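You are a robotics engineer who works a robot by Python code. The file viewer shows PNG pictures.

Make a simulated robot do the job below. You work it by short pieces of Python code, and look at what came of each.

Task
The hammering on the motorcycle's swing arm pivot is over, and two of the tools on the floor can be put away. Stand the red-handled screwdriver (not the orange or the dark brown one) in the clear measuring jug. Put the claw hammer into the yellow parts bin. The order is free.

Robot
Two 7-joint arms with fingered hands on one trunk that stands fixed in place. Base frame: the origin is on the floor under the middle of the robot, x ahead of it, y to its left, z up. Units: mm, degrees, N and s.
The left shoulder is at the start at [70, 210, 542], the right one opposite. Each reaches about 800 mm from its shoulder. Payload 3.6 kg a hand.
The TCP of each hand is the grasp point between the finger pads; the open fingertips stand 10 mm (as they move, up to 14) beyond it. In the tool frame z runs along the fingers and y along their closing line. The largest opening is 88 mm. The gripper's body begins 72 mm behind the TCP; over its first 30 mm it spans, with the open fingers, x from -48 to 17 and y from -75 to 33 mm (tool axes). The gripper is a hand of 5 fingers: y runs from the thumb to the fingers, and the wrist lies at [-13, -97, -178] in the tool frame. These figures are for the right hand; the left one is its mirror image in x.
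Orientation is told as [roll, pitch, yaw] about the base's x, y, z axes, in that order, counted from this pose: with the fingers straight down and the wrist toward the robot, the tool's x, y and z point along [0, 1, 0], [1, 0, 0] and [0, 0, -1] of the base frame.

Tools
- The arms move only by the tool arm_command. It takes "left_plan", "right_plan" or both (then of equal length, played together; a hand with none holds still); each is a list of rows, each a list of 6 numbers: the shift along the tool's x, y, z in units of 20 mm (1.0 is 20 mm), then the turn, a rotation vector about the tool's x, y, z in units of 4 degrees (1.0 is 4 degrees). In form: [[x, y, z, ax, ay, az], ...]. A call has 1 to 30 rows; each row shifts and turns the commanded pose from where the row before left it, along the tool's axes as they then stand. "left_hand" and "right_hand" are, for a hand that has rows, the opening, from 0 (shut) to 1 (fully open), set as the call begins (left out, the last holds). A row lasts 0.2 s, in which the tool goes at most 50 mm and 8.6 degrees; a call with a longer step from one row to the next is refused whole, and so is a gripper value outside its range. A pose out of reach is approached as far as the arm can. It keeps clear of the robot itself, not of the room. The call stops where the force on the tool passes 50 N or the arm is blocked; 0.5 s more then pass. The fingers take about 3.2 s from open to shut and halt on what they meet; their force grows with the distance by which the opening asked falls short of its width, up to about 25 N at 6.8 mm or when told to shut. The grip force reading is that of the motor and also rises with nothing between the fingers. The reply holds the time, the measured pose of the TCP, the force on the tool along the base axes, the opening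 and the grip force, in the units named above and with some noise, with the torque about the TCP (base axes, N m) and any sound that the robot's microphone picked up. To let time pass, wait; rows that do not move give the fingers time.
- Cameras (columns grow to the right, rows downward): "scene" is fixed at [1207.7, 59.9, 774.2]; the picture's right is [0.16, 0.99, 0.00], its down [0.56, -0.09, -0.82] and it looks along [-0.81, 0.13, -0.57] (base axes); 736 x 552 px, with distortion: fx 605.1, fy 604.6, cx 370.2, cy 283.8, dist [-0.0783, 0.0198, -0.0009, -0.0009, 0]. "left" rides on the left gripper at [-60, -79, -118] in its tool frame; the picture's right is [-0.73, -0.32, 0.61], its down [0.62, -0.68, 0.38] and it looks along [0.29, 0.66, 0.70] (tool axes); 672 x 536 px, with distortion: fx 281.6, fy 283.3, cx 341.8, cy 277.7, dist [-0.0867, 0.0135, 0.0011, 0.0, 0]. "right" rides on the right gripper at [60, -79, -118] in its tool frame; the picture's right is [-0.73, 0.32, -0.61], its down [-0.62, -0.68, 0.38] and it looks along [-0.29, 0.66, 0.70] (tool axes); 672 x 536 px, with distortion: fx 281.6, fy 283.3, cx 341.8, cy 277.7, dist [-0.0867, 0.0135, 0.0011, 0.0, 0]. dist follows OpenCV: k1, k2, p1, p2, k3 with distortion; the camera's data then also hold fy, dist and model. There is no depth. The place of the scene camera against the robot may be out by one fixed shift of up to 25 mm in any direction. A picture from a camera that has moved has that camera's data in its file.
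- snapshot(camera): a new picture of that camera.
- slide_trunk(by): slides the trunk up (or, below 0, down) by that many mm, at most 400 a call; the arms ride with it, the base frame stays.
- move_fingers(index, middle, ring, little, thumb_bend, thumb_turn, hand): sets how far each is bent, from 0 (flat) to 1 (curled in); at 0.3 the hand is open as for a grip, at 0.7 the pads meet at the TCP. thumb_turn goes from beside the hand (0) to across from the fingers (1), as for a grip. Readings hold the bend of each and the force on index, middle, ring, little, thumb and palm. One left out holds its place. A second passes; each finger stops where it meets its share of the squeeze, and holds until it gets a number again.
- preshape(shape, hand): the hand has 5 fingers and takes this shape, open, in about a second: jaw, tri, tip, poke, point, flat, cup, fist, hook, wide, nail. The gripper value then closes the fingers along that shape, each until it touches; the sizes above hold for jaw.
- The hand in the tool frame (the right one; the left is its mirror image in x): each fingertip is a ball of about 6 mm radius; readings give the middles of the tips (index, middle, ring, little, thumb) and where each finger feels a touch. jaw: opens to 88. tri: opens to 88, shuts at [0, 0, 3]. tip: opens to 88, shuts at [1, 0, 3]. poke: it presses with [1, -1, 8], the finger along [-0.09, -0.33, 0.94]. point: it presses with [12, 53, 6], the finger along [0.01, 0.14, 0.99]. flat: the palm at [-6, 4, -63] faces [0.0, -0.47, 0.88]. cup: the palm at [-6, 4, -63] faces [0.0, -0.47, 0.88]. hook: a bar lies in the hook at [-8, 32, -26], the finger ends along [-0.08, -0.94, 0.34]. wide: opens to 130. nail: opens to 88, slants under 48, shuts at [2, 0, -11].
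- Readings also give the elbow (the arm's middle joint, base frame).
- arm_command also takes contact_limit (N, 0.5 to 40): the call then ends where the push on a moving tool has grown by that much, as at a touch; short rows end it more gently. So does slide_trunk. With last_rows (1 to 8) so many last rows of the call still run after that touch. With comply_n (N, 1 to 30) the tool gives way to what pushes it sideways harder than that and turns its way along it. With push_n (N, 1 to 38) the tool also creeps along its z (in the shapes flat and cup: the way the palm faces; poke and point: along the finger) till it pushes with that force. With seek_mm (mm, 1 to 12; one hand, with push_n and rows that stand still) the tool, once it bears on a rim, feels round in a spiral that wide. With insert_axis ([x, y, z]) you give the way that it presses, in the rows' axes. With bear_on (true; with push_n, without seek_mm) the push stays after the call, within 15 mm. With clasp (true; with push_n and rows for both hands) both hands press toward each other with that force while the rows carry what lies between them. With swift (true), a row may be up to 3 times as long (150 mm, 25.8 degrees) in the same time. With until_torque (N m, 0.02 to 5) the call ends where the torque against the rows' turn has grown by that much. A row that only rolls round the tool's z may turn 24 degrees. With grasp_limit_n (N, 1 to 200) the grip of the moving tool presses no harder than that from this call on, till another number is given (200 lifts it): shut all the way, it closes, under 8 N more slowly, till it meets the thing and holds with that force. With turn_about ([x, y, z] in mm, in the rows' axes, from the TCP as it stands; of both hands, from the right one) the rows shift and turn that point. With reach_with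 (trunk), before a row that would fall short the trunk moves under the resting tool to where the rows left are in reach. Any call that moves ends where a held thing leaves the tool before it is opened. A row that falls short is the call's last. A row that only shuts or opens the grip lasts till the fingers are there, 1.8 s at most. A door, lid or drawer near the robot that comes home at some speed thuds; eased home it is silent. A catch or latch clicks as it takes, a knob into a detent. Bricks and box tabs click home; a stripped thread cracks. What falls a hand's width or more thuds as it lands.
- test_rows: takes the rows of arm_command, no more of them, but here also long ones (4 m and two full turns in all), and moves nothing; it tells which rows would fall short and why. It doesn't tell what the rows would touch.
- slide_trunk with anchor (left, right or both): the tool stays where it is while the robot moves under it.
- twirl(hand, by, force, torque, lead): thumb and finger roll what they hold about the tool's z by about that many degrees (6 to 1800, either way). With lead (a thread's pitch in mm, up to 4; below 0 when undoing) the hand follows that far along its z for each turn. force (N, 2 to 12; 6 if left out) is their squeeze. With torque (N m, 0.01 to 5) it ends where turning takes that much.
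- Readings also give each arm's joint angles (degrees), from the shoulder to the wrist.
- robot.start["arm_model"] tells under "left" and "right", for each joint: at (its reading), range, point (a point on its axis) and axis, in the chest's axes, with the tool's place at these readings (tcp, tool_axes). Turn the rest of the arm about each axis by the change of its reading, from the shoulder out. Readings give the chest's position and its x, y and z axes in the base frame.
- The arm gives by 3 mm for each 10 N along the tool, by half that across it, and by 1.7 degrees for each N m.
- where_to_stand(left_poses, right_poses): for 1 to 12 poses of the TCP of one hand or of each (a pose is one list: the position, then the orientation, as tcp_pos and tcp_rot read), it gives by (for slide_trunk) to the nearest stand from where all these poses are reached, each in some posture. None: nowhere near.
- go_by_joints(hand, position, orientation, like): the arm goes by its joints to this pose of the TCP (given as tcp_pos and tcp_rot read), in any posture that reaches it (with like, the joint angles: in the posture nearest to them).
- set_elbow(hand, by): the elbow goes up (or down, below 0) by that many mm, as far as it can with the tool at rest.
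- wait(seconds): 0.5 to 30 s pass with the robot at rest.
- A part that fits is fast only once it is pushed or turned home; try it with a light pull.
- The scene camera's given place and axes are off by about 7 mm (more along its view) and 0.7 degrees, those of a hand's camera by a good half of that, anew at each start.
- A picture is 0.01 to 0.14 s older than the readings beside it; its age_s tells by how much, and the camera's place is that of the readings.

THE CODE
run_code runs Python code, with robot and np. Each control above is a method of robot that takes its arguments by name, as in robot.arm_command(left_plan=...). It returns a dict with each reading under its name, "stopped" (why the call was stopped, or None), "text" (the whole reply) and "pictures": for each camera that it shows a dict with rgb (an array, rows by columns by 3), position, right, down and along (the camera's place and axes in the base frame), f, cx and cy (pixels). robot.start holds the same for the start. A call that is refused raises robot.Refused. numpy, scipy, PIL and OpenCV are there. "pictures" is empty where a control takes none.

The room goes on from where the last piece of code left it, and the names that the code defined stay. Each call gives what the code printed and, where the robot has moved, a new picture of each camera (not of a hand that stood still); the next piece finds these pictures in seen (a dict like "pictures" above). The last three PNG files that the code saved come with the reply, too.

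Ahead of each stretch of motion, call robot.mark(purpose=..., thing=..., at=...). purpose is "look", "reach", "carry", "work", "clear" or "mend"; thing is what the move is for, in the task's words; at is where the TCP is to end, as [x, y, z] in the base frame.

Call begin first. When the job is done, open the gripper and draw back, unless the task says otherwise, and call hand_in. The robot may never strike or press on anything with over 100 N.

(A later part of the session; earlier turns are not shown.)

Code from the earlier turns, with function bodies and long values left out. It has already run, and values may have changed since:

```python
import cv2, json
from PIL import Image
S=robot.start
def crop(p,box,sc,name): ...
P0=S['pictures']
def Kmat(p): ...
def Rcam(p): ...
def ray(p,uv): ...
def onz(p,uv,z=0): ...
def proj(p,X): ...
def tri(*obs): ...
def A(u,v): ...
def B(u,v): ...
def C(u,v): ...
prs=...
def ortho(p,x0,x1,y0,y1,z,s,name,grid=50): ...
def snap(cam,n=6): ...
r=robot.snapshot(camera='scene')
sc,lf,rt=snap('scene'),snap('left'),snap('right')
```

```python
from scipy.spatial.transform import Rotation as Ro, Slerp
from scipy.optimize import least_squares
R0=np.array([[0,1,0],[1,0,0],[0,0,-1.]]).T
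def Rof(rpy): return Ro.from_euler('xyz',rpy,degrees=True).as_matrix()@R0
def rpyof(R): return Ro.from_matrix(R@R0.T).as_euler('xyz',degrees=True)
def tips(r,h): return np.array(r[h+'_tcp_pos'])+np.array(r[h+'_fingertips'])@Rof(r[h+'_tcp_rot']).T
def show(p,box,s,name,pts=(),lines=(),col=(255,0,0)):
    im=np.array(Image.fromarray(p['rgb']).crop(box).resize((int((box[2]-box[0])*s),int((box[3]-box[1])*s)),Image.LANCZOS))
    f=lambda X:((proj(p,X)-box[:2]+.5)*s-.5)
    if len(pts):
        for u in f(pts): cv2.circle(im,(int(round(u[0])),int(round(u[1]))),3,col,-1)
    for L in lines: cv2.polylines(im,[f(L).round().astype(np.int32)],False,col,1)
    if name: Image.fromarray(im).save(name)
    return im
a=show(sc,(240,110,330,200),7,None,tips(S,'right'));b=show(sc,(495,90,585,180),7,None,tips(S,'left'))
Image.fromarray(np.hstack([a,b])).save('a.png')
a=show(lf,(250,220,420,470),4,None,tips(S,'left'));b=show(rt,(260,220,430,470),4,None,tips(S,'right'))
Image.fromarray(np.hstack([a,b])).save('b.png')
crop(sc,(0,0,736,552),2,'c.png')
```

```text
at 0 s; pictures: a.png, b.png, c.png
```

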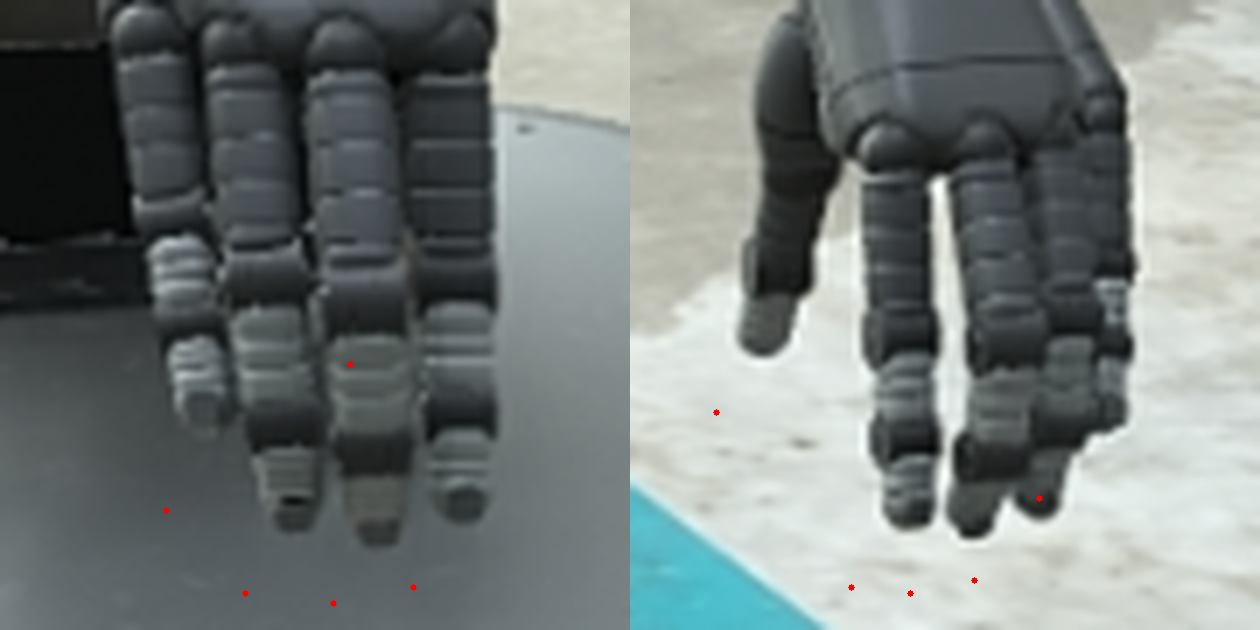

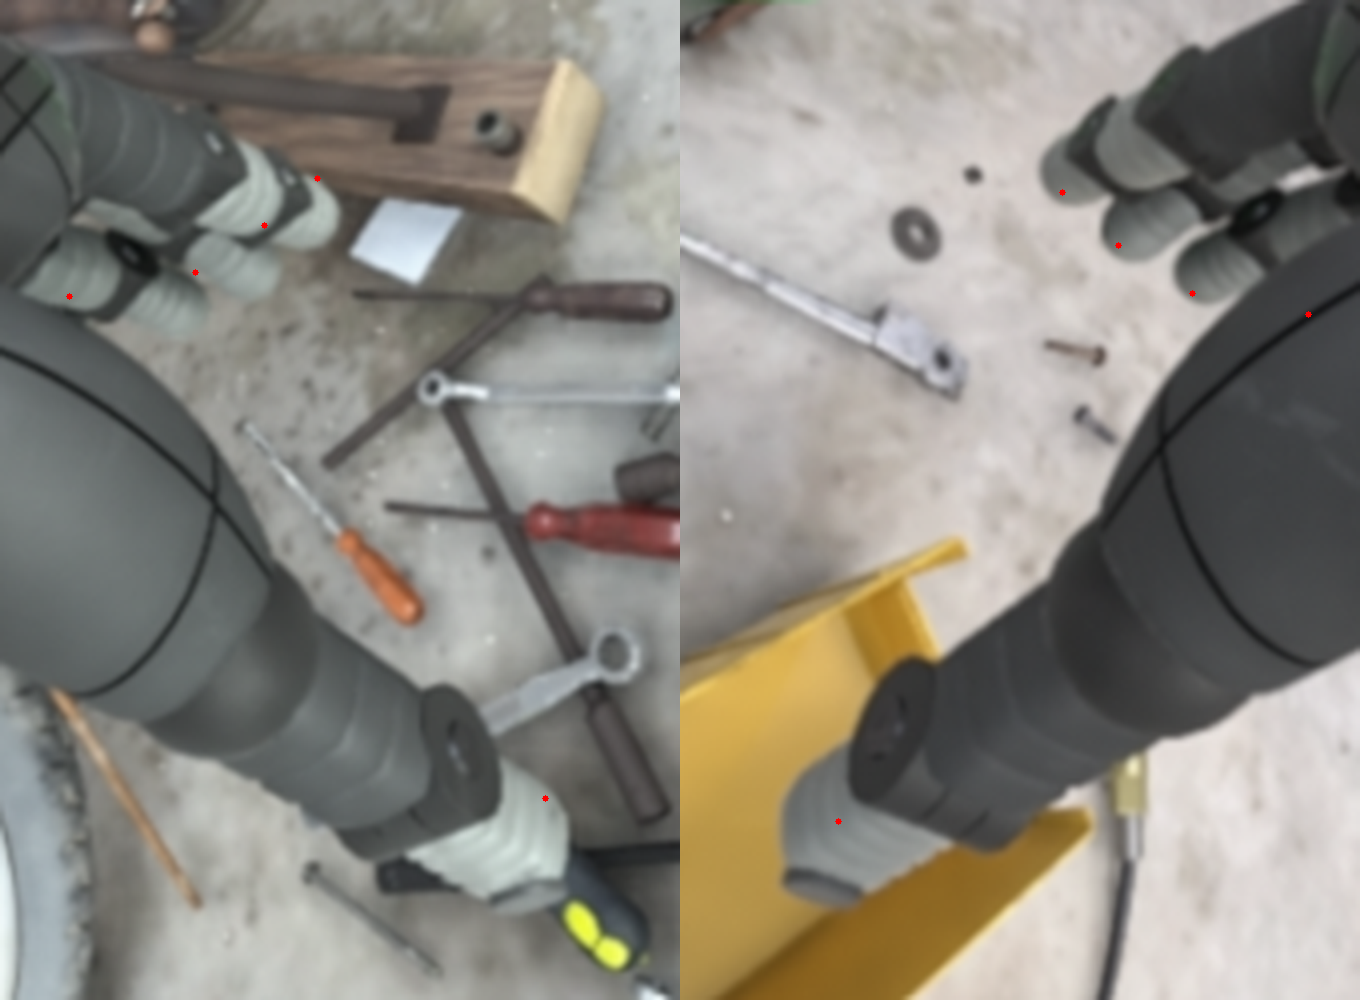

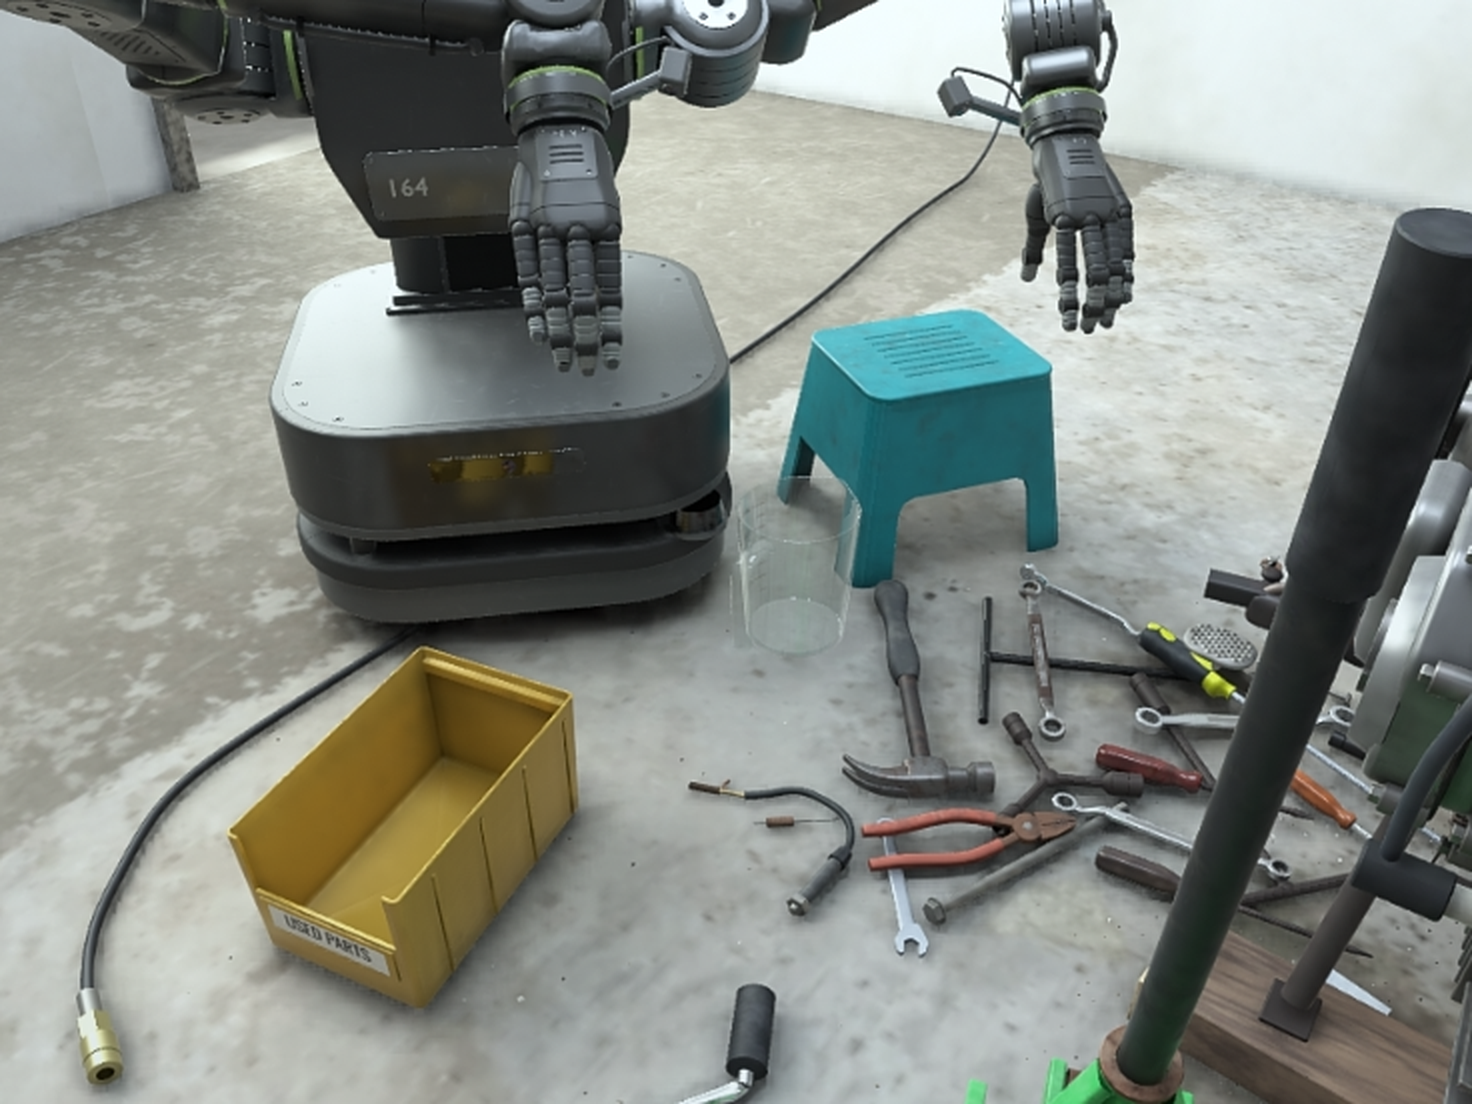

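```python
sc['cam']='scene';lf['cam']='left';rt['cam']='right'
def O(p,u,v): return tuple(proj(p,[900-v/1.5,600-u/1.5,0])[0])
def Z(box,s,u,v): return (box[0]+(u+.5)/s-.5,box[1]+(v+.5)/s-.5)
PTS=[] # (obs list, prior xyz, prior sigma)
def addp(obs,z=None,sz=1,X=None,sx=1,su=.6,name=''):
    if X is None:
        X0=onz(obs[0][0],obs[0][1],z if z is not None else 10) if z is not None else tri(*obs)[0]
        sig=np.array([1e4,1e4,sz if z is not None else 1e4])
    else: X0=np.array(X);sig=np.full(3,sx,float)
    PTS.append(dict(obs=obs,X=X0,sig=sig,su=su,name=name))
fl=[((929,379),(919,403),(913,399),1,1),((705,730),(692,761),(693,739),1,1),((683,700),(666,729),(671,709),.5,1),((595,807),None,(584,815),.5,1),((551,781),(536,812),(541,789),.5,1),((612,728),(600,749),(603,735),.5,1),((784,554),None,(771,569),1,1),((595,589),(580,623),(588,598),4,1),((463,554),None,(460,563),3,2),((300,316),(289,338),(299,329),0,.5),((368,151),None,(363,169),0,.5),((955,24),None,(940,54),2,2),((1042,125),None,(1033,147),10,8),((30,272),None,(41,283),1,2),((95,241),None,(107,251),1,2),(None,(242,1077),(254,1041),0,.5),(None,(199,1090),(213,1053),0,.5)]
for a,b,c,z,s in fl:
    addp([(p,O(p,*u)) for p,u in ((lf,c),(rt,a),(sc,b)) if u],z,s)
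for k in ['Ycenter','ring1','ring2','Tend1','Tend2','redtip','ring3','ring4','ring5','plier']:
    addp([(sc,A(*prs[k][0])),(lf,B(*prs[k][1]))],name=k,su=.8)
D=lambda u,v:Z((170,330),4.5,u,v)
for k,a,b in [('binBL',(783,186),(181,418)),('binBR',(485,94),(381,877)),('binFR',(97,463),(867,431)),('binFL',(430,606),(718,114))]:
    addp([(sc,C(*a)),(rt,D(*b))],name=k,su=1)
tl,tr=tips(S,'left'),tips(S,'right')
for i,u in enumerate([(460,495),(376,520),(293,503),(201,407)]): addp([(sc,Z((240,110),7,*u))],X=tr[i],sx=1.5)
for i,u in enumerate([(278,503),(342,512),(408,493),(476,408),(133,332)]): addp([(sc,Z((495,90),7,*u))],X=tl[i],sx=1.5)
for i,u in zip([0,1,2,4],[(305,215),(245,265),(172,305),(512,850)]): addp([(lf,Z((250,220),4,*u))],X=tl[i],sx=1.5)
for i,u in zip([0,1,2,4],[(395,172),(458,227),(530,268),(162,843)]): addp([(rt,Z((260,220),4,*u))],X=tr[i],sx=1.5)
CAL={k:np.zeros(6) for k in ['scene','left','right']}
def cor(p,c=None):
    c=CAL[p['cam']] if c is None else c
    R=Rcam(p); q=dict(p); q['position']=np.array(p['position'])+R.T@c[:3]
    R2=Ro.from_rotvec(np.radians(c[3:])).as_matrix()@R; q['right'],q['down'],q['along']=R2; return q
def fproj(p,X):
    c=Rcam(p)@(X-p['position']);x,y=c[:2]/c[2];r2=x*x+y*y;k1,k2,p1,p2,_=p['dist'];g=1+k1*r2+k2*r2*r2
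    return np.array([(x*g+2*p1*x*y+p2*(r2+2*x*x))*p['f']+p['cx'],(y*g+p1*(r2+2*y*y)+2*p2*x*y)*p['fy']+p['cy']])
def BA():
    ks=list(CAL)
    def res(v):
        cal={k:v[6*i:6*i+6] for i,k in enumerate(ks)};out=[cal['scene']/[15,15,15,.7,.7,.7],cal['left']/[4,4,5,.4,.4,.4],cal['right']/[4,4,5,.4,.4,.4]]
        cache={}
        for j,P in enumerate(PTS):
            X=v[18+3*j:21+3*j];out.append((X-P['X'])/P['sig'])
            for p,u in P['obs']:
                if id(p) not in cache: cache[id(p)]=cor(p,cal[p['cam']])
                out.append((fproj(cache[id(p)],X)-u)/P['su'])
        return np.concatenate(out)
    v0=np.concatenate([CAL[k] for k in ks]+[P['X'] for P in PTS])
    s=least_squares(res,v0,loss='soft_l1',x_scale='jac',max_nfev=40)
    for i,k in enumerate(ks): CAL[k]=s.x[6*i:6*i+6];print(k,np.round(CAL[k],2).tolist())
    for j,P in enumerate(PTS):
        X=s.x[18+3*j:21+3*j];print(P['name'],X,[round(float(np.linalg.norm(fproj(cor(p),X)-u)),1) for p,u in P['obs']])
BA()
```

```text
scene [-11.75, 9.67, 14.55, 0.32, -0.13, -0.19]
left [2.87, -6.27, -2.38, -0.07, -0.09, 0.45]
right [-2.12, 1.19, 6.37, 0.55, -0.01, 0.04]
 [641.7 -21.    1. ] [0.1, 0.2, 0.1]
 [411.9 127.    1.2] [0.0, 0.1, 0.2]
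 [431.9 141.9   0.8] [0.2, 0.4, 1.2]
 [361.2 199.6   0.3] [0.4, 0.3]
 [378.6 228.5   0.4] [0.4, 0.3, 0.1]
 [414.1 187.7   0.1] [0.4, 0.6, 1.7]
 [527.   74.4   0.9] [0.3, 0.2]
 [504.5 198.7   4.3] [0.3, 0.2, 0.3]
 [527.8 284.4   3.4] [0.1, 0.1]
 [685.  390.7  -0.1] [0.8, 0.3, 1.5]
 [793.5 347.5  -0.1] [1.0, 0.8]
 [873.5 -38.4   1.7] [0.2, 0.3]
 [800.7 -91.6  11.8] [0.2, 0.3]
 [713.1 565.5   2. ] [0.5, 0.3]
 [732.9 522.3   2.6] [1.0, 0.4]
 [208.4 420.2  -0. ] [0.2, 0.4]
 [200.3 447.6  -0. ] [0.1, 0.2]
Ycenter [498.1 438.5   8.4] [0.5, 0.5]
ring1 [435.6 467.    7.9] [0.3, 0.2]
ring2 [248.1 514.4  26.4] [0.2, 0.1]
Tend1 [412.7 408.7   4.4] [0.1, 0.1]
Tend2 [232.7 475.4   7.5] [0.0, 0.0]
redtip [591.2 638.6  16.1] [0.5, 1.0]
ring3 [452.8 552.2  20.6] [0.0, 0.0]
ring4 [528.2 441.9  10. ] [0.2, 0.2]
ring5 [635.  582.7  14.5] [0.3, 0.4]
plier [557.6 395.7  18.6] [0.6, 0.8]
binBL [454.   37.9 127.7] [0.3, 0.2]
binBR [373.3 -83.1 127.1] [0.1, 0.0]
binFR [ 565.  -210.   127.4] [0.4, 0.5]
binFL [644.1 -90.6 123.8] [0.3, 0.4]
 [532.7  82.9 448.2] [0.0]
 [534.   68.4 445.6] [0.2]
 [533.8  54.5 449.6] [0.1]
 [531.1  41.  466.8] [0.2]
 [412.9 430.3 397.1] [0.1]
 [415.1 444.1 395.3] [0.1]
 [415.  458.7 398.3] [0.1]
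 [412.3 472.3 415.7] [0.2]
 [314.6 435.1 397.6] [0.2]
 [413.  429.7 396.8] [0.1]
 [414.5 444.2 395.8] [0.0]
 [415.5 458.7 398.9] [0.1]
 [314.2 435.8 397.8] [0.0]
 [532.6  83.  447.9] [0.0]
 [533.8  68.5 447.1] [0.1]
 [534.7  54.7 450.3] [0.1]
 [432.9  77.1 448.8] [0.1]
at 0 s; pictures: none, as the robot has not moved
```

```python
SC,LF,RT=cor(sc),cor(lf),cor(rt)
crop(sc,(355,228,445,338),10,'a.png')
ortho(LF,400,640,400,680,13,4.5,'b.png',grid=20)
crop(lf,(0,0,672,536),2,'c.png')
```

```text
at 0 s; pictures: a.png, b.png, c.png
```

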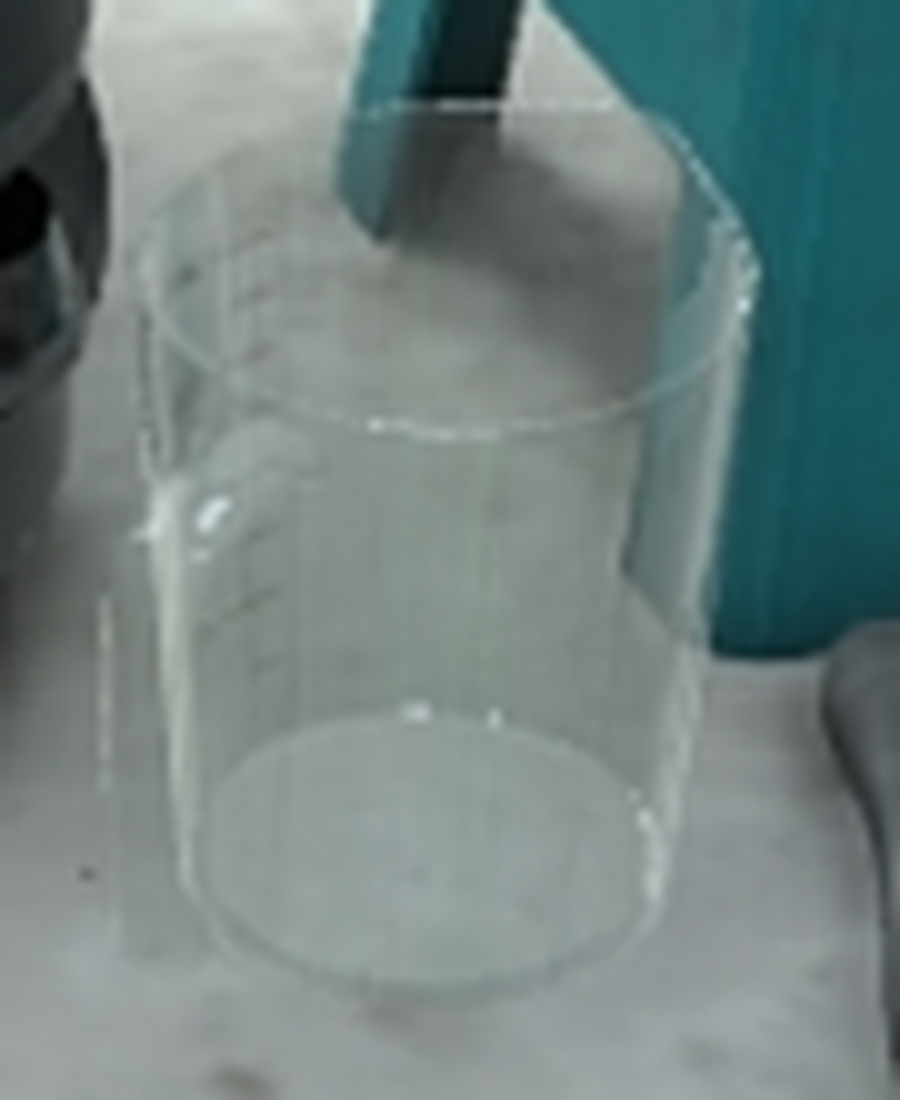

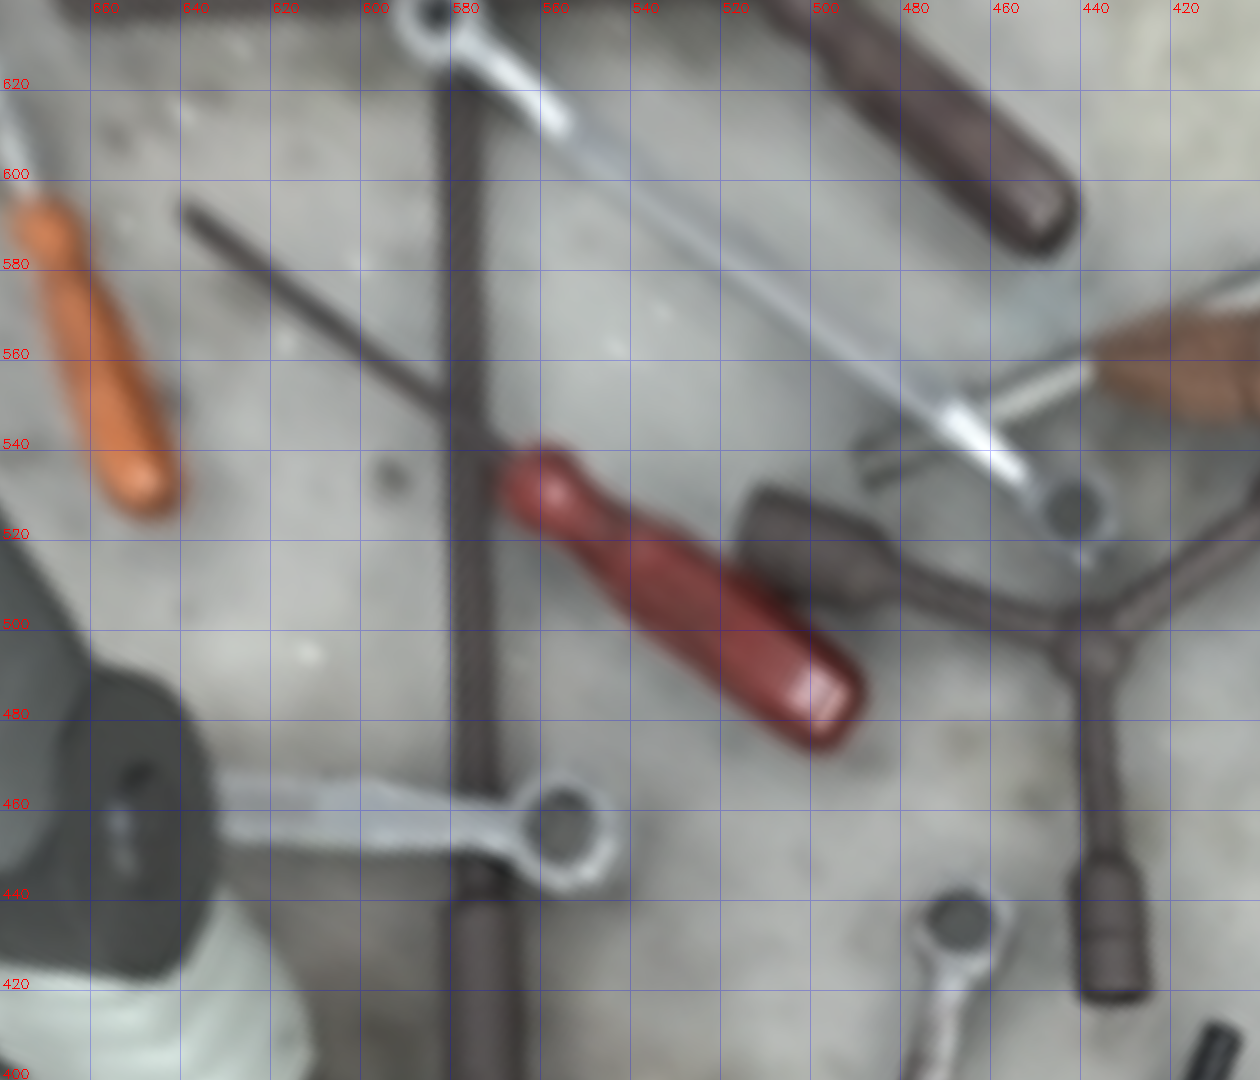

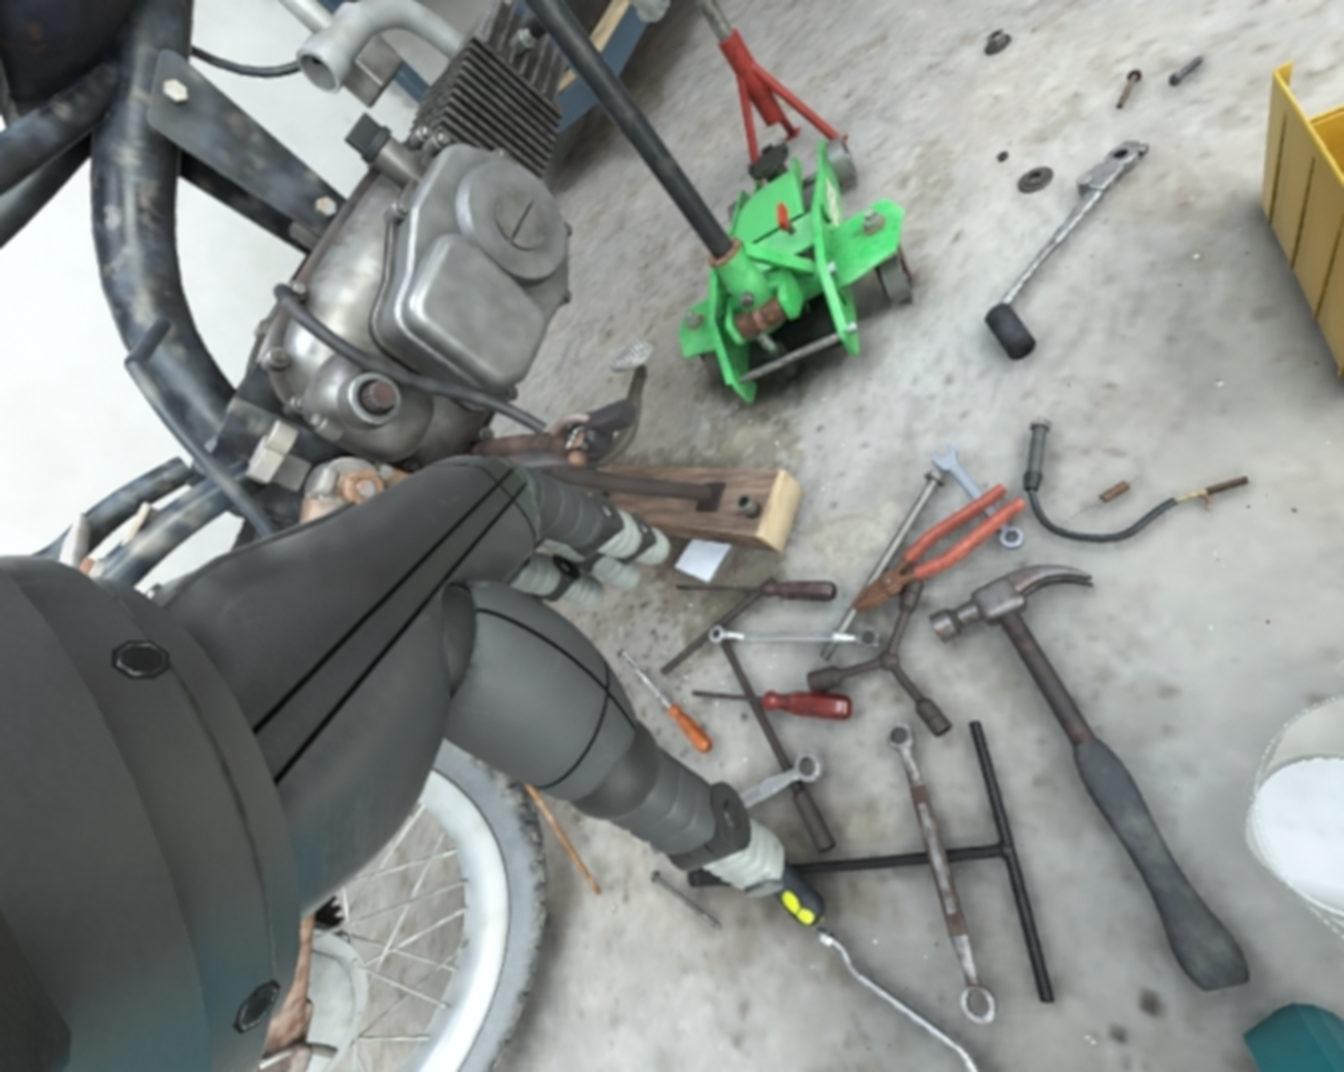

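```python
J=lambda u,v:Z((355,228),10,u,v)
H=lambda u,v:Z((0,0),2,u,v)
bot=[(200,810),(280,745),(420,712),(560,740),(650,820),(655,900),(560,975),(430,995),(280,968),(195,890)]
rim=[(140,265),(230,380),(375,427),(480,434),(620,405),(720,340),(755,270),(170,195),(260,135),(370,110)]
def fitc(P):
    P=np.array(P)[:,:2];s=least_squares(lambda v:np.linalg.norm(P-v[:2],axis=1)-v[2],[*P.mean(0),50]);return s.x,np.abs(s.fun).max()
print('bot',fitc([onz(SC,J(*u),2) for u in bot]))
for z in (120,130,140,150,160): print(z,fitc([onz(SC,J(*u),z) for u in rim]),onz(SC,J(650,110),z))
for k,a,b in [('pedal',(1220,646),(632,356)),('pegnut',(1271,570),(577,440)),('jackbase',(1143,1065),(725,252)),('standfoot',(1293,1005),(708,494)),('pegend',(1210,583),(632,410))]:
    print(k,tri((SC,H(*a)),(LF,H(*b))))
print('pedal',tri((RT,(95,31)),(LF,H(632,356))))
print('stool feet',[onz(SC,H(*u),0) for u in [(856,587),(892,580),(1030,551),(1057,545),(783,503)]])
for z in (190,210,230): print(z,[onz(SC,H(*u),z) for u in [(880,402),(1054,370),(975,310),(812,335)]])
print('base',[onz(SC,H(*u),250) for u in [(330,440),(640,420),(728,370),(272,400)]])
for k in ['redbutt','redneck','redtip','hbutt','hgripend','hface','hhead','claw']: print(k,tri((SC,A(*prs[k][0])),(LF,B(*prs[k][1]))))
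ortho(LF,170,530,220,460,14,3,'a.png',grid=20)
print('bin floor',[onz(SC,C(*u),z) for u,z in [((527,312),3),((487,815),0),((188,690),0),((795,420),0)]])
print('lip',tri((SC,C(432,700)),(RT,D(655,160))))
for z in (60,65,70): print(onz(SC,C(432,700),z),onz(SC,C(155,578),z))
crop(sc,(520,345,680,430),8,'b.png')
```

```text
bot (array([237.9, 266.7,  48.1]), np.float64(1.259960827484278))
120 (array([200.2, 275.6,  61. ]), np.float64(1.107037047404006)) [148.8 329.8 120. ]
130 (array([215.8, 272.1,  60. ]), np.float64(1.0896852203071674)) [165.3 325.4 130. ]
140 (array([231.5, 268.5,  59.1]), np.float64(1.072333391645536)) [181.7 321.  140. ]
150 (array([247.2, 265. ,  58.1]), np.float64(1.0549815641666243)) [198.2 316.6 150. ]
160 (array([262.8, 261.4,  57.2]), np.float64(1.0376297363327183)) [214.7 312.2 160. ]
pedal (array([686.5, 429.6, 303.6]), [1.5, 1.5])
pegnut (array([632.9, 492. , 316.2]), [0.6, 0.6])
jackbase (array([887.6, 307.4, 205.2]), [1.8, 1.8])
standfoot (array([778.8, 500.7,  52.5]), [1.6, 1.6])
pegend (array([628.5, 450.3, 306.5]), [3.3, 3.3])
pedal (array([689.2, 428.8, 301.4]), [0.2, 0.2])
stool feet [array([179.4, 346.1,   0. ]), array([173.4, 387.8,   0. ]), array([145.1, 556.5,   0. ]), array([138.7, 591.4,   0. ]), array([ -2.1, 302.2,   0. ])]
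190 [array([122. , 375.7, 190. ]), array([ 78.6, 582.9, 190. ]), array([-94. , 551.6, 190. ]), array([-53.8, 342.8, 190. ])]
210 [array([159.9, 364.2, 210. ]), array([118. , 564.1, 210. ]), array([-48.4, 533.9, 210. ]), array([ -9.7, 332.5, 210. ])]
230 [array([197.8, 352.7, 230. ]), array([157.5, 545.3, 230. ]), array([ -2.9, 516.2, 230. ]), array([ 34.4, 322.2, 230. ])]
base [array([ 223.2, -152.1,  250. ]), array([233.9, 120.3, 250. ]), array([145.6, 214.2, 250. ]), array([ 133. , -215.4,  250. ])]
redbutt (array([482.1, 491.6,  11. ]), [1.1, 1.1])
redneck (array([533.6, 564.5,  16.8]), [0.8, 0.8])
redtip (array([590.9, 638.1,  15.6]), [1.5, 1.5])
hbutt (array([205.9, 375.3,  17.2]), [0.2, 0.2])
hgripend (array([354.3, 351.3,  17.8]), [0.2, 0.2])
hface (array([494.2, 387.7,  15. ]), [1.1, 1.1])
hhead (array([481.1, 330.8,  22.5]), [0.4, 0.4])
claw (array([452.2, 266.3,  14. ]), [0.0, 0.0])
bin floor [array([374.5, -83.5,   3. ]), array([638.1, -91.3,   0. ]), array([ 563.7, -207.9,    0. ]), array([457.6,  31.7,   0. ])]
lip (array([637.4, -99.8,  67.5]), [0.2, 0.2])
[ 631.4 -101.2   60. ] [ 559.6 -206.8   60. ]
[ 635.5 -100.1   65. ] [ 564.2 -205.    65. ]
[639.6 -99.   70. ] [ 568.8 -203.2   70. ]
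at 0 s; pictures: a.png, b.png
```

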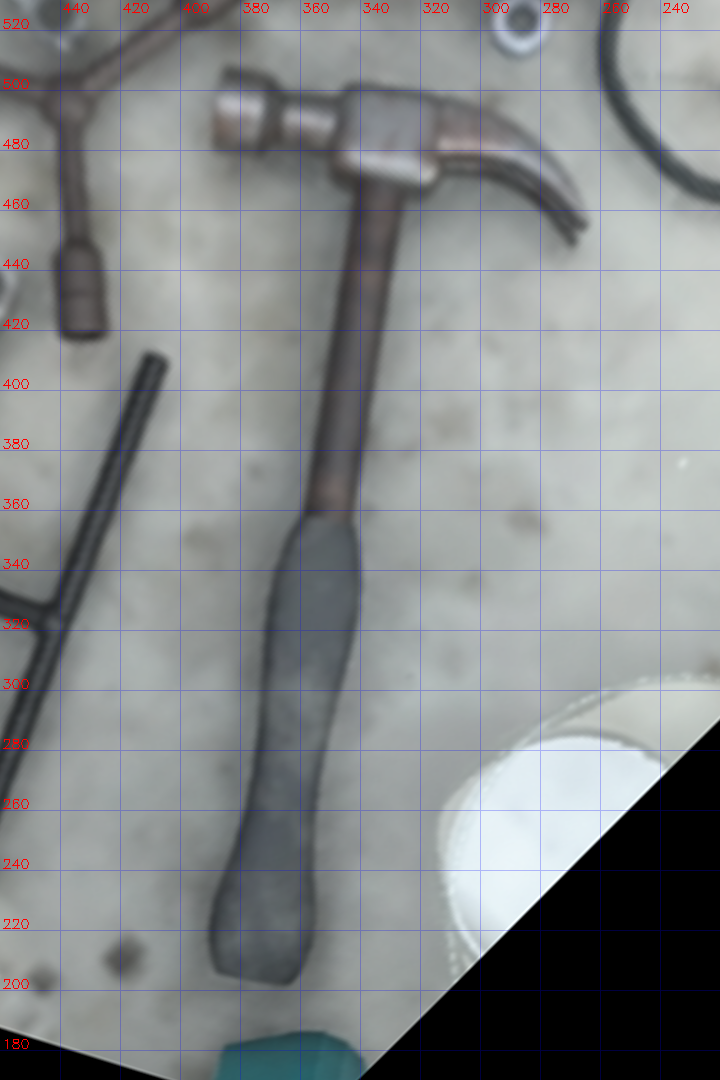

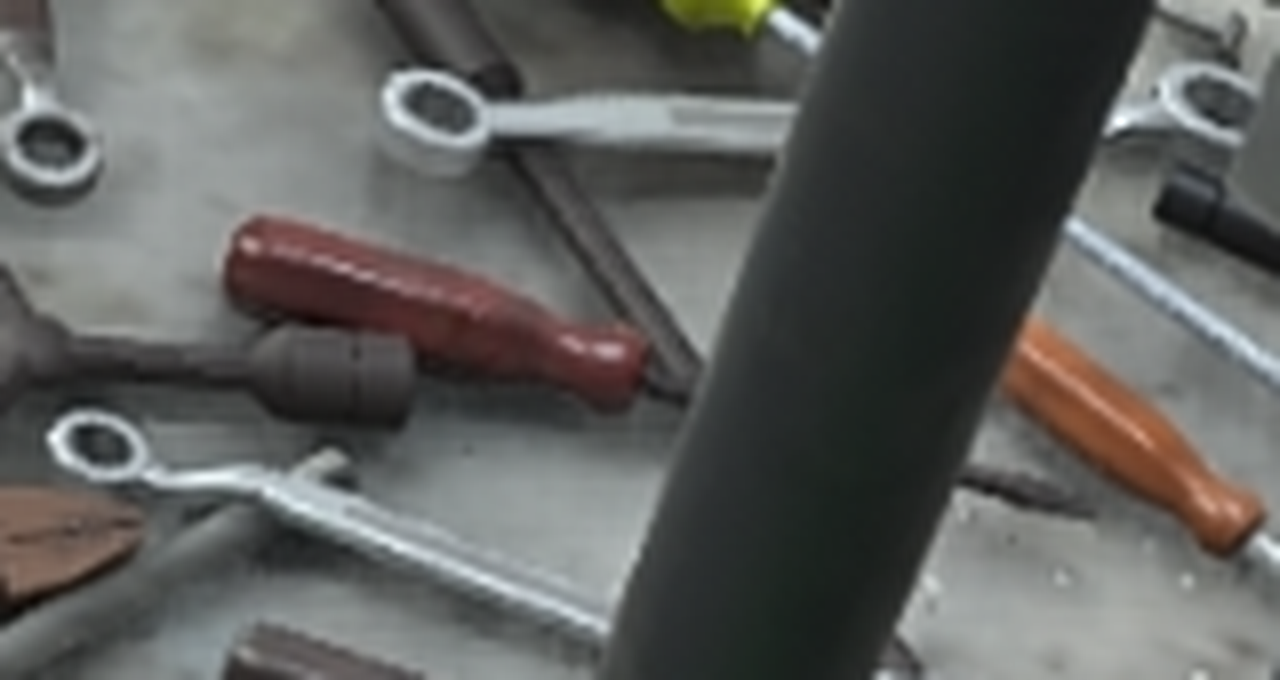

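```python
def rot(ax,deg): return Ro.from_rotvec(np.radians(deg)*np.array(ax,float)/np.linalg.norm(ax)).as_matrix()
def ori(yaw,tilt=0,roll=0):
    # tilt>0: fingers lean toward tool +x ; roll>0: wrist moves over toward the finger side
    return rot([0,0,1],yaw)@R0@rot([0,1,0],tilt)@rot([1,0,0],roll)
def pose(r,h='left'): return np.array(r[h+'_tcp_pos'],float),Rof(r[h+'_tcp_rot'])
def rows_of(ps):
    out=[]
    for (p0,Ra),(p1,Rb) in zip(ps[:-1],ps[1:]):
        out.append([*(Ra.T@(np.array(p1)-p0)/20),*(Ro.from_matrix(Ra.T@Rb).as_rotvec(degrees=True)/4)])
    return [[float(x) for x in r] for r in out]
V=lambda *a:np.array(a,float)
print(ori(0,30),ori(0,0,15))
W=[(V(500,520,110),ori(-37.4,30)),(V(513,535,14),ori(-37.4,30)),(V(490,510,150),ori(-37.4,30)),(V(225,267,300),ori(-90,-35)),(V(212,270,135),ori(-90,-35)),(V(280,290,250),ori(-90,-30)),
(V(422,341,100),ori(-99)),(V(422,341,14),ori(-99)),(V(440,320,220),ori(-99)),(V(470,150,280),ori(-20)),(V(490,-73,200),ori(56,-18,12)),(V(490,-73,42),ori(56,-18,12))]
print(robot.where_to_stand(left_poses=[[*map(float,p),*map(float,rpyof(R))] for p,R in W]))
print(robot.where_to_stand(right_poses=[[422,341,14,0,0,81]]))
for dz in (0,40,78):
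    t=robot.test_rows(left_plan=rows_of([pose(S)]+[(p+[0,0,dz],R) for p,R in W]));print(dz,t)
```

```text
[[ 0.   1.   0. ]
 [ 0.9  0.   0.5]
 [ 0.5  0.  -0.9]] [[ 0.   1.  -0.3]
 [ 1.   0.   0. ]
 [ 0.  -0.3 -1. ]]
{'stopped': None, 'text': 'by: None', 'by': None, 'pictures': {}}
{'stopped': None, 'text': 'by: None', 'by': None, 'pictures': {}}
0 {'stopped': None, 'text': 'left hand would fall short: row 11, 12 (row 11: the arm would meet the other arm; short by 71.0 mm and 23.0 degrees; another posture of the arm reaches the last pose; with reach_with the robot looks for a place from which the rows are in reach)\nleft fingertips at the last pose, as now bent (base frame): [[523.0, -37.0, 33.0], [513.0, -29.0, 28.0], [502.0, -21.0, 26.0], [488.0, -10.0, 37.0], [460.0, -111.0, 52.0]]', 'left hand would fall short': 'row 11, 12 (row 11: the arm would meet the other arm; short by 71.0 mm and 23.0 degrees; another posture of the arm reaches the last pose; with reach_with the robot looks for a place from which the rows are in reach)', 'left fingertips at the last pose, as now bent (base frame)': [[523.0, -37.0, 33.0], [513.0, -29.0, 28.0], [502.0, -21.0, 26.0], [488.0, -10.0, 37.0], [460.0, -111.0, 52.0]], 'pictures': {}}
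40 {'stopped': None, 'text': 'left hand would fall short: row 11, 12 (row 11: the arm would meet the other arm; short by 164.0 mm and 53.0 degrees; another posture of the arm reaches the last pose; with reach_with the robot looks for a place from which the rows are in reach)\nleft fingertips at the last pose, as now bent (base frame): [[523.0, -37.0, 73.0], [513.0, -29.0, 68.0], [502.0, -21.0, 66.0], [488.0, -10.0, 77.0], [460.0, -111.0, 92.0]]', 'left hand would fall short': 'row 11, 12 (row 11: the arm would meet the other arm; short by 164.0 mm and 53.0 degrees; another posture of the arm reaches the last pose; with reach_with the robot looks for a place from which the rows are in reach)', 'left fingertips at the last pose, as now bent (base frame)': [[523.0, -37.0, 73.0], [513.0, -29.0, 68.0], [502.0, -21.0, 66.0], [488.0, -10.0, 77.0], [460.0, -111.0, 92.0]], 'pictures': {}}
78 {'stopped': None, 'text': 'left hand would fall short: row 11, 12 (row 11: the arm would meet the other arm; short by 152.0 mm and 50.0 degrees; another posture of the arm reaches the last pose; with reach_with the robot looks for a place from which the rows are in reach)\nleft fingertips at the last pose, as now bent (base frame): [[523.0, -37.0, 111.0], [513.0, -29.0, 106.0], [502.0, -21.0, 104.0], [488.0, -10.0, 115.0], [460.0, -111.0, 130.0]]', 'left hand would fall short': 'row 11, 12 (row 11: the arm would meet the other arm; short by 152.0 mm and 50.0 degrees; another posture of the arm reaches the last pose; with reach_with the robot looks for a place from which the rows are in reach)', 'left fingertips at the last pose, as now bent (base frame)': [[523.0, -37.0, 111.0], [513.0, -29.0, 106.0], [502.0, -21.0, 104.0], [488.0, -10.0, 115.0], [460.0, -111.0, 130.0]], 'pictures': {}}
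at 0 s; pictures: scene
```

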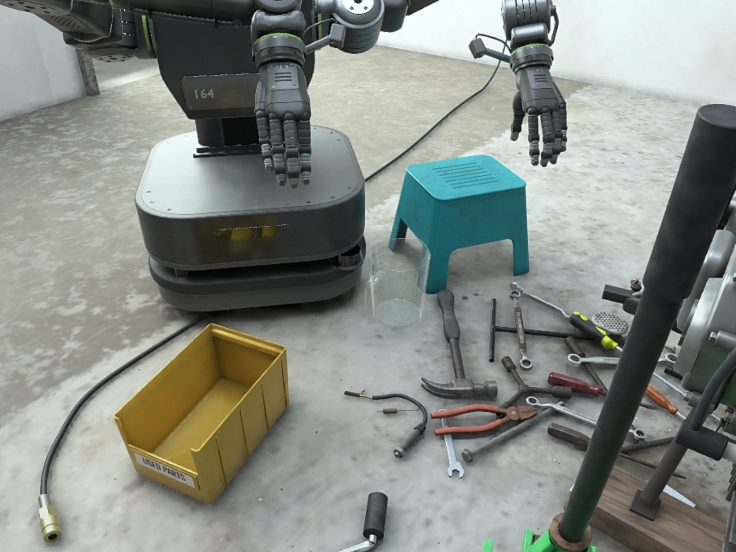

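```python
AM=S['arm_model']
def fk(h,q,chest=(0.9,1.1,540.9)):
    m=AM[h];R=np.eye(3);t=np.zeros(3);pts=[];axs=[]
    for i in range(7):
        p=np.array(m['point'][i]);a=np.array(m['axis'][i]);pts.append(R@p+t);axs.append(R@a)
        Ri=rot(a,q[i]-m['at'][i]);t=t+R@(p-Ri@p);R=R@Ri
    c=np.array(chest)
    return R@np.array(m['tcp'])+t+c,R@np.array(m['tool_axes']).T,np.array(pts)+c,np.array(axs)
def ik(h,p,R,q0,cz=541,w=.02):
    rg=np.array(AM[h]['range']);q0=np.clip(q0,rg[:,0]+.1,rg[:,1]-.1)
    def f(q):
        a,b,_,_=fk(h,q,(.9,1.1,cz));return np.r_[a-p,3*Ro.from_matrix(R.T@b).as_rotvec(degrees=True),w*(q-q0)]
    s=least_squares(f,q0,bounds=(rg[:,0],rg[:,1]),max_nfev=60);return s.x,np.linalg.norm(s.fun[:6])
def interp(a,b,n):
    sl=Slerp([0,1],Ro.from_matrix([a[1],b[1]]));return [(a[0]+(b[0]-a[0])*t,sl(t).as_matrix()) for t in np.linspace(0,1,n+1)[1:]]
for cz in (541,480):
    q=np.array(S['left_joint angles']);prev=pose(S)
    for w in W:
        for p,R in interp(prev,w,4): q,e=ik('left',p,R,q,cz)
        prev=w;pts=fk('left',q,(.9,1.1,cz))[2];print(cz,w[0],q.round(),round(e,1),'elbow',pts[3].round(),'wrist',pts[5].round())
for p,R in W: print(p,robot.where_to_stand(left_poses=[[*map(float,p),*map(float,rpyof(R))]])['text'])
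```

```text
541 [500. 520. 110.] [ 27.  71. -60.  75.  91.  -9. -57.] 0.1 elbow [138. 493. 439.] wrist [376. 517. 270.]
541 [513. 535.  14.] [  21.   45.  -32.   39.  115.  -23. -112.] 0.0 elbow [176. 418. 340.] wrist [389. 532. 174.]
541 [490. 510. 150.] [ 16.  77. -46.  86.  72. -14. -36.] 0.0 elbow [115. 504. 461.] wrist [366. 507. 310.]
541 [225. 267. 300.] [-31. 106.   1. 126. 139. -66. -64.] 0.0 elbow [137. 506. 599.] wrist [337. 364. 439.]
541 [212. 270. 135.] [ -66.  126.   -0.  117.  163.  -33. -103.] 34.6 elbow [245. 460. 589.] wrist [299. 373. 314.]
541 [280. 290. 250.] [-50. 128.   1. 112. 164. -54. -95.] 0.0 elbow [233. 451. 643.] wrist [380. 387. 398.]
541 [422. 341. 100.] [ -66.  127.   10.   99.  164.  -27. -126.] 66.0 elbow [253. 453. 593.] wrist [398. 409. 342.]
541 [422. 341.  14.] [ -66.  125.    6.  104.  164.  -16. -130.] 135.8 elbow [244. 460. 588.] wrist [362. 409. 325.]
541 [440. 320. 220.] [ -65.  128.   21.   88.  164.  -51. -118.] 0.0 elbow [259. 447. 600.] wrist [468. 414. 398.]
541 [470. 150. 280.] [-50. 147.  13. 125. 164.  22. -31.] 37.6 elbow [288. 372. 687.] wrist [380. 246. 440.]
541 [490. -73. 200.] [-66. 147.  28. 121. 164.  20.  39.] 202.6 elbow [322. 366. 627.] wrist [385. 193. 399.]
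541 [490. -73.  42.] [-66. 147.  21. 121. 164.  18.  39.] 285.8 elbow [321. 369. 624.] wrist [374. 224. 376.]
480 [500. 520. 110.] [ 34.  80. -64.  85.  81. -13. -41.] 0.0 elbow [125. 508. 421.] wrist [376. 517. 270.]
480 [513. 535.  14.] [ 22.  61. -48.  60. 110. -16. -86.] 0.0 elbow [151. 468. 333.] wrist [389. 532. 174.]
480 [490. 510. 150.] [ 25.  85. -52.  94.  73. -17. -31.] 0.0 elbow [106. 514. 445.] wrist [366. 507. 310.]
480 [225. 267. 300.] [  4.  95. -16. 129. 137. -81. -50.] 0.1 elbow [ 96. 517. 504.] wrist [337. 364. 439.]
480 [212. 270. 135.] [ -3.  75. -29. 117. 111. -78. -57.] 0.0 elbow [ 91. 503. 386.] wrist [324. 367. 274.]
480 [280. 290. 250.] [  89.   85. -105.  116.  130.  -81.  -57.] 0.2 elbow [127. 513. 473.] wrist [380. 387. 398.]
480 [422. 341. 100.] [  73.   67. -105.   83.  130.  -60. -104.] 0.0 elbow [205. 483. 431.] wrist [450. 435. 278.]
480 [422. 341.  14.] [  61.   58. -104.   69.  135.  -56. -115.] 0.0 elbow [230. 455. 385.] wrist [450. 435. 192.]
480 [440. 320. 220.] [  86.   71. -100.   93.  126.  -71.  -88.] 0.0 elbow [194. 492. 468.] wrist [468. 414. 398.]
480 [470. 150. 280.] [ 90.  59. -95. 128.  56. -64.  58.] 0.0 elbow [255. 457. 480.] wrist [383. 195. 458.]
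480 [490. -73. 200.] [  95.    1. -113.   94.   66.  -81.  160.] 0.0 elbow [377. 188. 496.] wrist [398. -81. 381.]
480 [490. -73.  42.] [  76.   -6. -125.   75.   53.  -69.  163.] 0.0 elbow [360. 154. 394.] wrist [398. -81. 223.]
[500. 520. 110.] by: 0.0
[513. 535.  14.] by: None
[490. 510. 150.] by: 0.0
[225. 267. 300.] by: 0.0
[212. 270. 135.] by: 0.0
[280. 290. 250.] by: 0.0
[422. 341. 100.] by: 0.0
[422. 341.  14.] by: 0.0
[440. 320. 220.] by: 0.0
[470. 150. 280.] by: 0.0
[490. -73. 200.] by: 100.0
[490. -73.  42.] by: 0.0
at 0 s; pictures: scene
```

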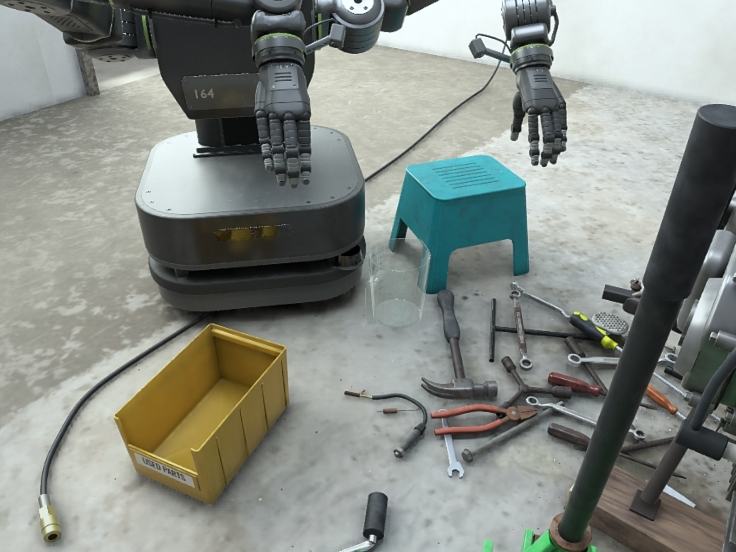

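```python
def wts(p,R): return robot.where_to_stand(left_poses=[[*map(float,p),*map(float,rpyof(R))]])['by']
for tl_ in (0,15,25,30,40):
    print(tl_,[wts(V(513,535,z),ori(-37.4,tl_)) for z in (14,25,40,60)])
rng=np.random.default_rng(0)
rg=np.array(AM['left']['range'])
for name,p,R,cz in [('bin',V(490,-73,42),ori(56,-18,12),541),('binhi',V(490,-73,190),ori(56,-18,12),541),('jug',V(212,270,135),ori(-90,-35),541),('pick',V(513,535,14),ori(-37,30),541)]:
    sol=[]
    for i in range(25):
        q,e=ik('left',p,R,rng.uniform(rg[:,0],rg[:,1]),cz,w=.003)
        if e<.5: sol.append(q)
    for q in sorted(sol,key=lambda q:q[0]): print(name,q.round(),fk('left',q,(.9,1.1,cz))[2][3].round())
```

```text
0 [None, None, None, None]
15 [None, None, None, None]
25 [None, None, None, 0.0]
30 [None, None, 0.0, 0.0]
40 [None, 0.0, 0.0, 0.0]
bin [ 13. -23. -26.  62. -41. -68.  99.] [159.  80. 277.]
bin [ 13. -23. -26.  62. -41. -68.  99.] [159.  80. 277.]
bin [ 13. -23. -26.  62. 140.  68. -81.] [160.  80. 277.]
bin [ 23. -11. -50.  62. -18. -77. 114.] [205. 133. 276.]
bin [ 24. -10. -53.  62. 164.  77. -65.] [210. 137. 277.]
bin [ 25.  -9. -54.  62. -15. -77. 116.] [213. 139. 278.]
bin [  45.   -2.  -88.   62. -164.   77.  -41.] [286. 169. 326.]
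bin [  51.   -3.  -99.   62. -155.   75.  -35.] [304. 167. 346.]
bin [  63.   -7. -120.   62. -137.   67.  -23.] [332. 149. 392.]
bin [  68.  -10. -129.   62.   51.  -63.  161.] [339. 134. 413.]
bin [  76.  -19. -147.   62. -114.   52.  -11.] [341.  97. 448.]
binhi [  82.    0. -113.   88. -126.   81.  -21.] [372. 186. 489.]
binhi [  82.    0. -113.   88.   54.  -81.  159.] [372. 186. 489.]
binhi [  82.    0. -113.   88.   54.  -81.  159.] [372. 186. 489.]
binhi [  82.    0. -113.   88.   54.  -81.  159.] [372. 186. 489.]
binhi [  82.    0. -113.   88.   54.  -81.  159.] [372. 186. 489.]
binhi [  82.    0. -113.   88.   54.  -81.  159.] [372. 186. 489.]
binhi [  82.    0. -113.   88.   54.  -81.  159.] [372. 186. 489.]
binhi [  85.   -1. -116.   88.   57.  -78.  161.] [374. 180. 502.]
binhi [  86.   -1. -118.   88.   58.  -77.  161.] [374. 177. 508.]
binhi [  87.   -2. -119.   88. -120.   76.  -18.] [375. 174. 513.]
binhi [  87.   -2. -119.   88. -120.   76.  -18.] [375. 174. 514.]
binhi [  88.   -3. -120.   88. -120.   75.  -17.] [375. 171. 518.]
binhi [  90.   -4. -122.   88.   62.  -73.  164.] [374. 167. 525.]
binhi [  96.   -8. -130.   88.   69.  -66.  167.] [371. 146. 554.]
jug [ -4.  65. -30. 107. 103. -81. -61.] [ 84. 482. 396.]
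jug [ -4.  65. -30. 107. 103. -81. -61.] [ 84. 482. 396.]
jug [ -4.  65. -30. 107. 103. -81. -61.] [ 84. 482. 396.]
jug [ 21.  73. -63. 107. -68.  69. 115.] [122. 497. 441.]
jug [ 34.  75. -79. 107. -64.  65. 113.] [136. 499. 455.]
jug [  57.   74. -106.  107.  -58.   59.  110.] [158. 498. 475.]
jug [ 87.  -7. 143. 107.  73.  75.  13.] [375. 189. 501.]
jug [ 88.  -5. 146. 107.  71.  73.  14.] [376. 201. 509.]
jug [ 89.  -4. 147. 107.  70.  71.  14.] [377. 207. 513.]
jug [  89.   -4.  147.  107. -110.  -71. -166.] [377. 207. 513.]
pick [  18.   40.  -14.   40.   96.  -28. -108.] [172. 404. 325.]
pick [  19.   29.   18.   40.   66.  -40. -111.] [181. 368. 301.]
pick [  21.   45.  -29.   40.  112.  -24. -111.] [175. 416. 338.]
pick [  21.   25.   30.   40. -123.   44.   66.] [190. 354. 297.]
pick [  24.   21.   43.   40. -135.   48.   61.] [203. 340. 296.]
pick [ 26.  49. -49.  40. -44.  19.  61.] [182. 428. 354.]
pick [ 27.  49. -51.  40. -40.  18.  59.] [183. 429. 356.]
pick [ 31.  51. -63.  40. -23.  17.  50.] [190. 433. 365.]
pick [  31.   51.  -65.   40.  160.  -16. -132.] [191. 433. 367.]
pick [ 32.  51. -68.  40. -16.  16.  46.] [192. 434. 369.]
pick [ 35.  52. -74.  40.  -6.  16.  40.] [196. 435. 373.]
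pick [  40.   53.  -88.   40. -164.  -16. -153.] [206. 437. 382.]
pick [  40.   53.  -88.   40. -164.  -16. -153.] [206. 437. 382.]
pick [  47.   52. -106.   40.   42.   19.   13.] [219. 435. 393.]
pick [  51.   51. -116.   40.   53.   20.    8.] [227. 433. 398.]
pick [  51.   51. -117.   40. -126.  -20. -172.] [227. 433. 398.]
pick [  51.   51. -117.   40. -126.  -21. -172.] [227. 433. 398.]
pick [  51.   51. -117.   40. -126.  -21. -172.] [227. 433. 398.]
at 0 s; pictures: scene
```

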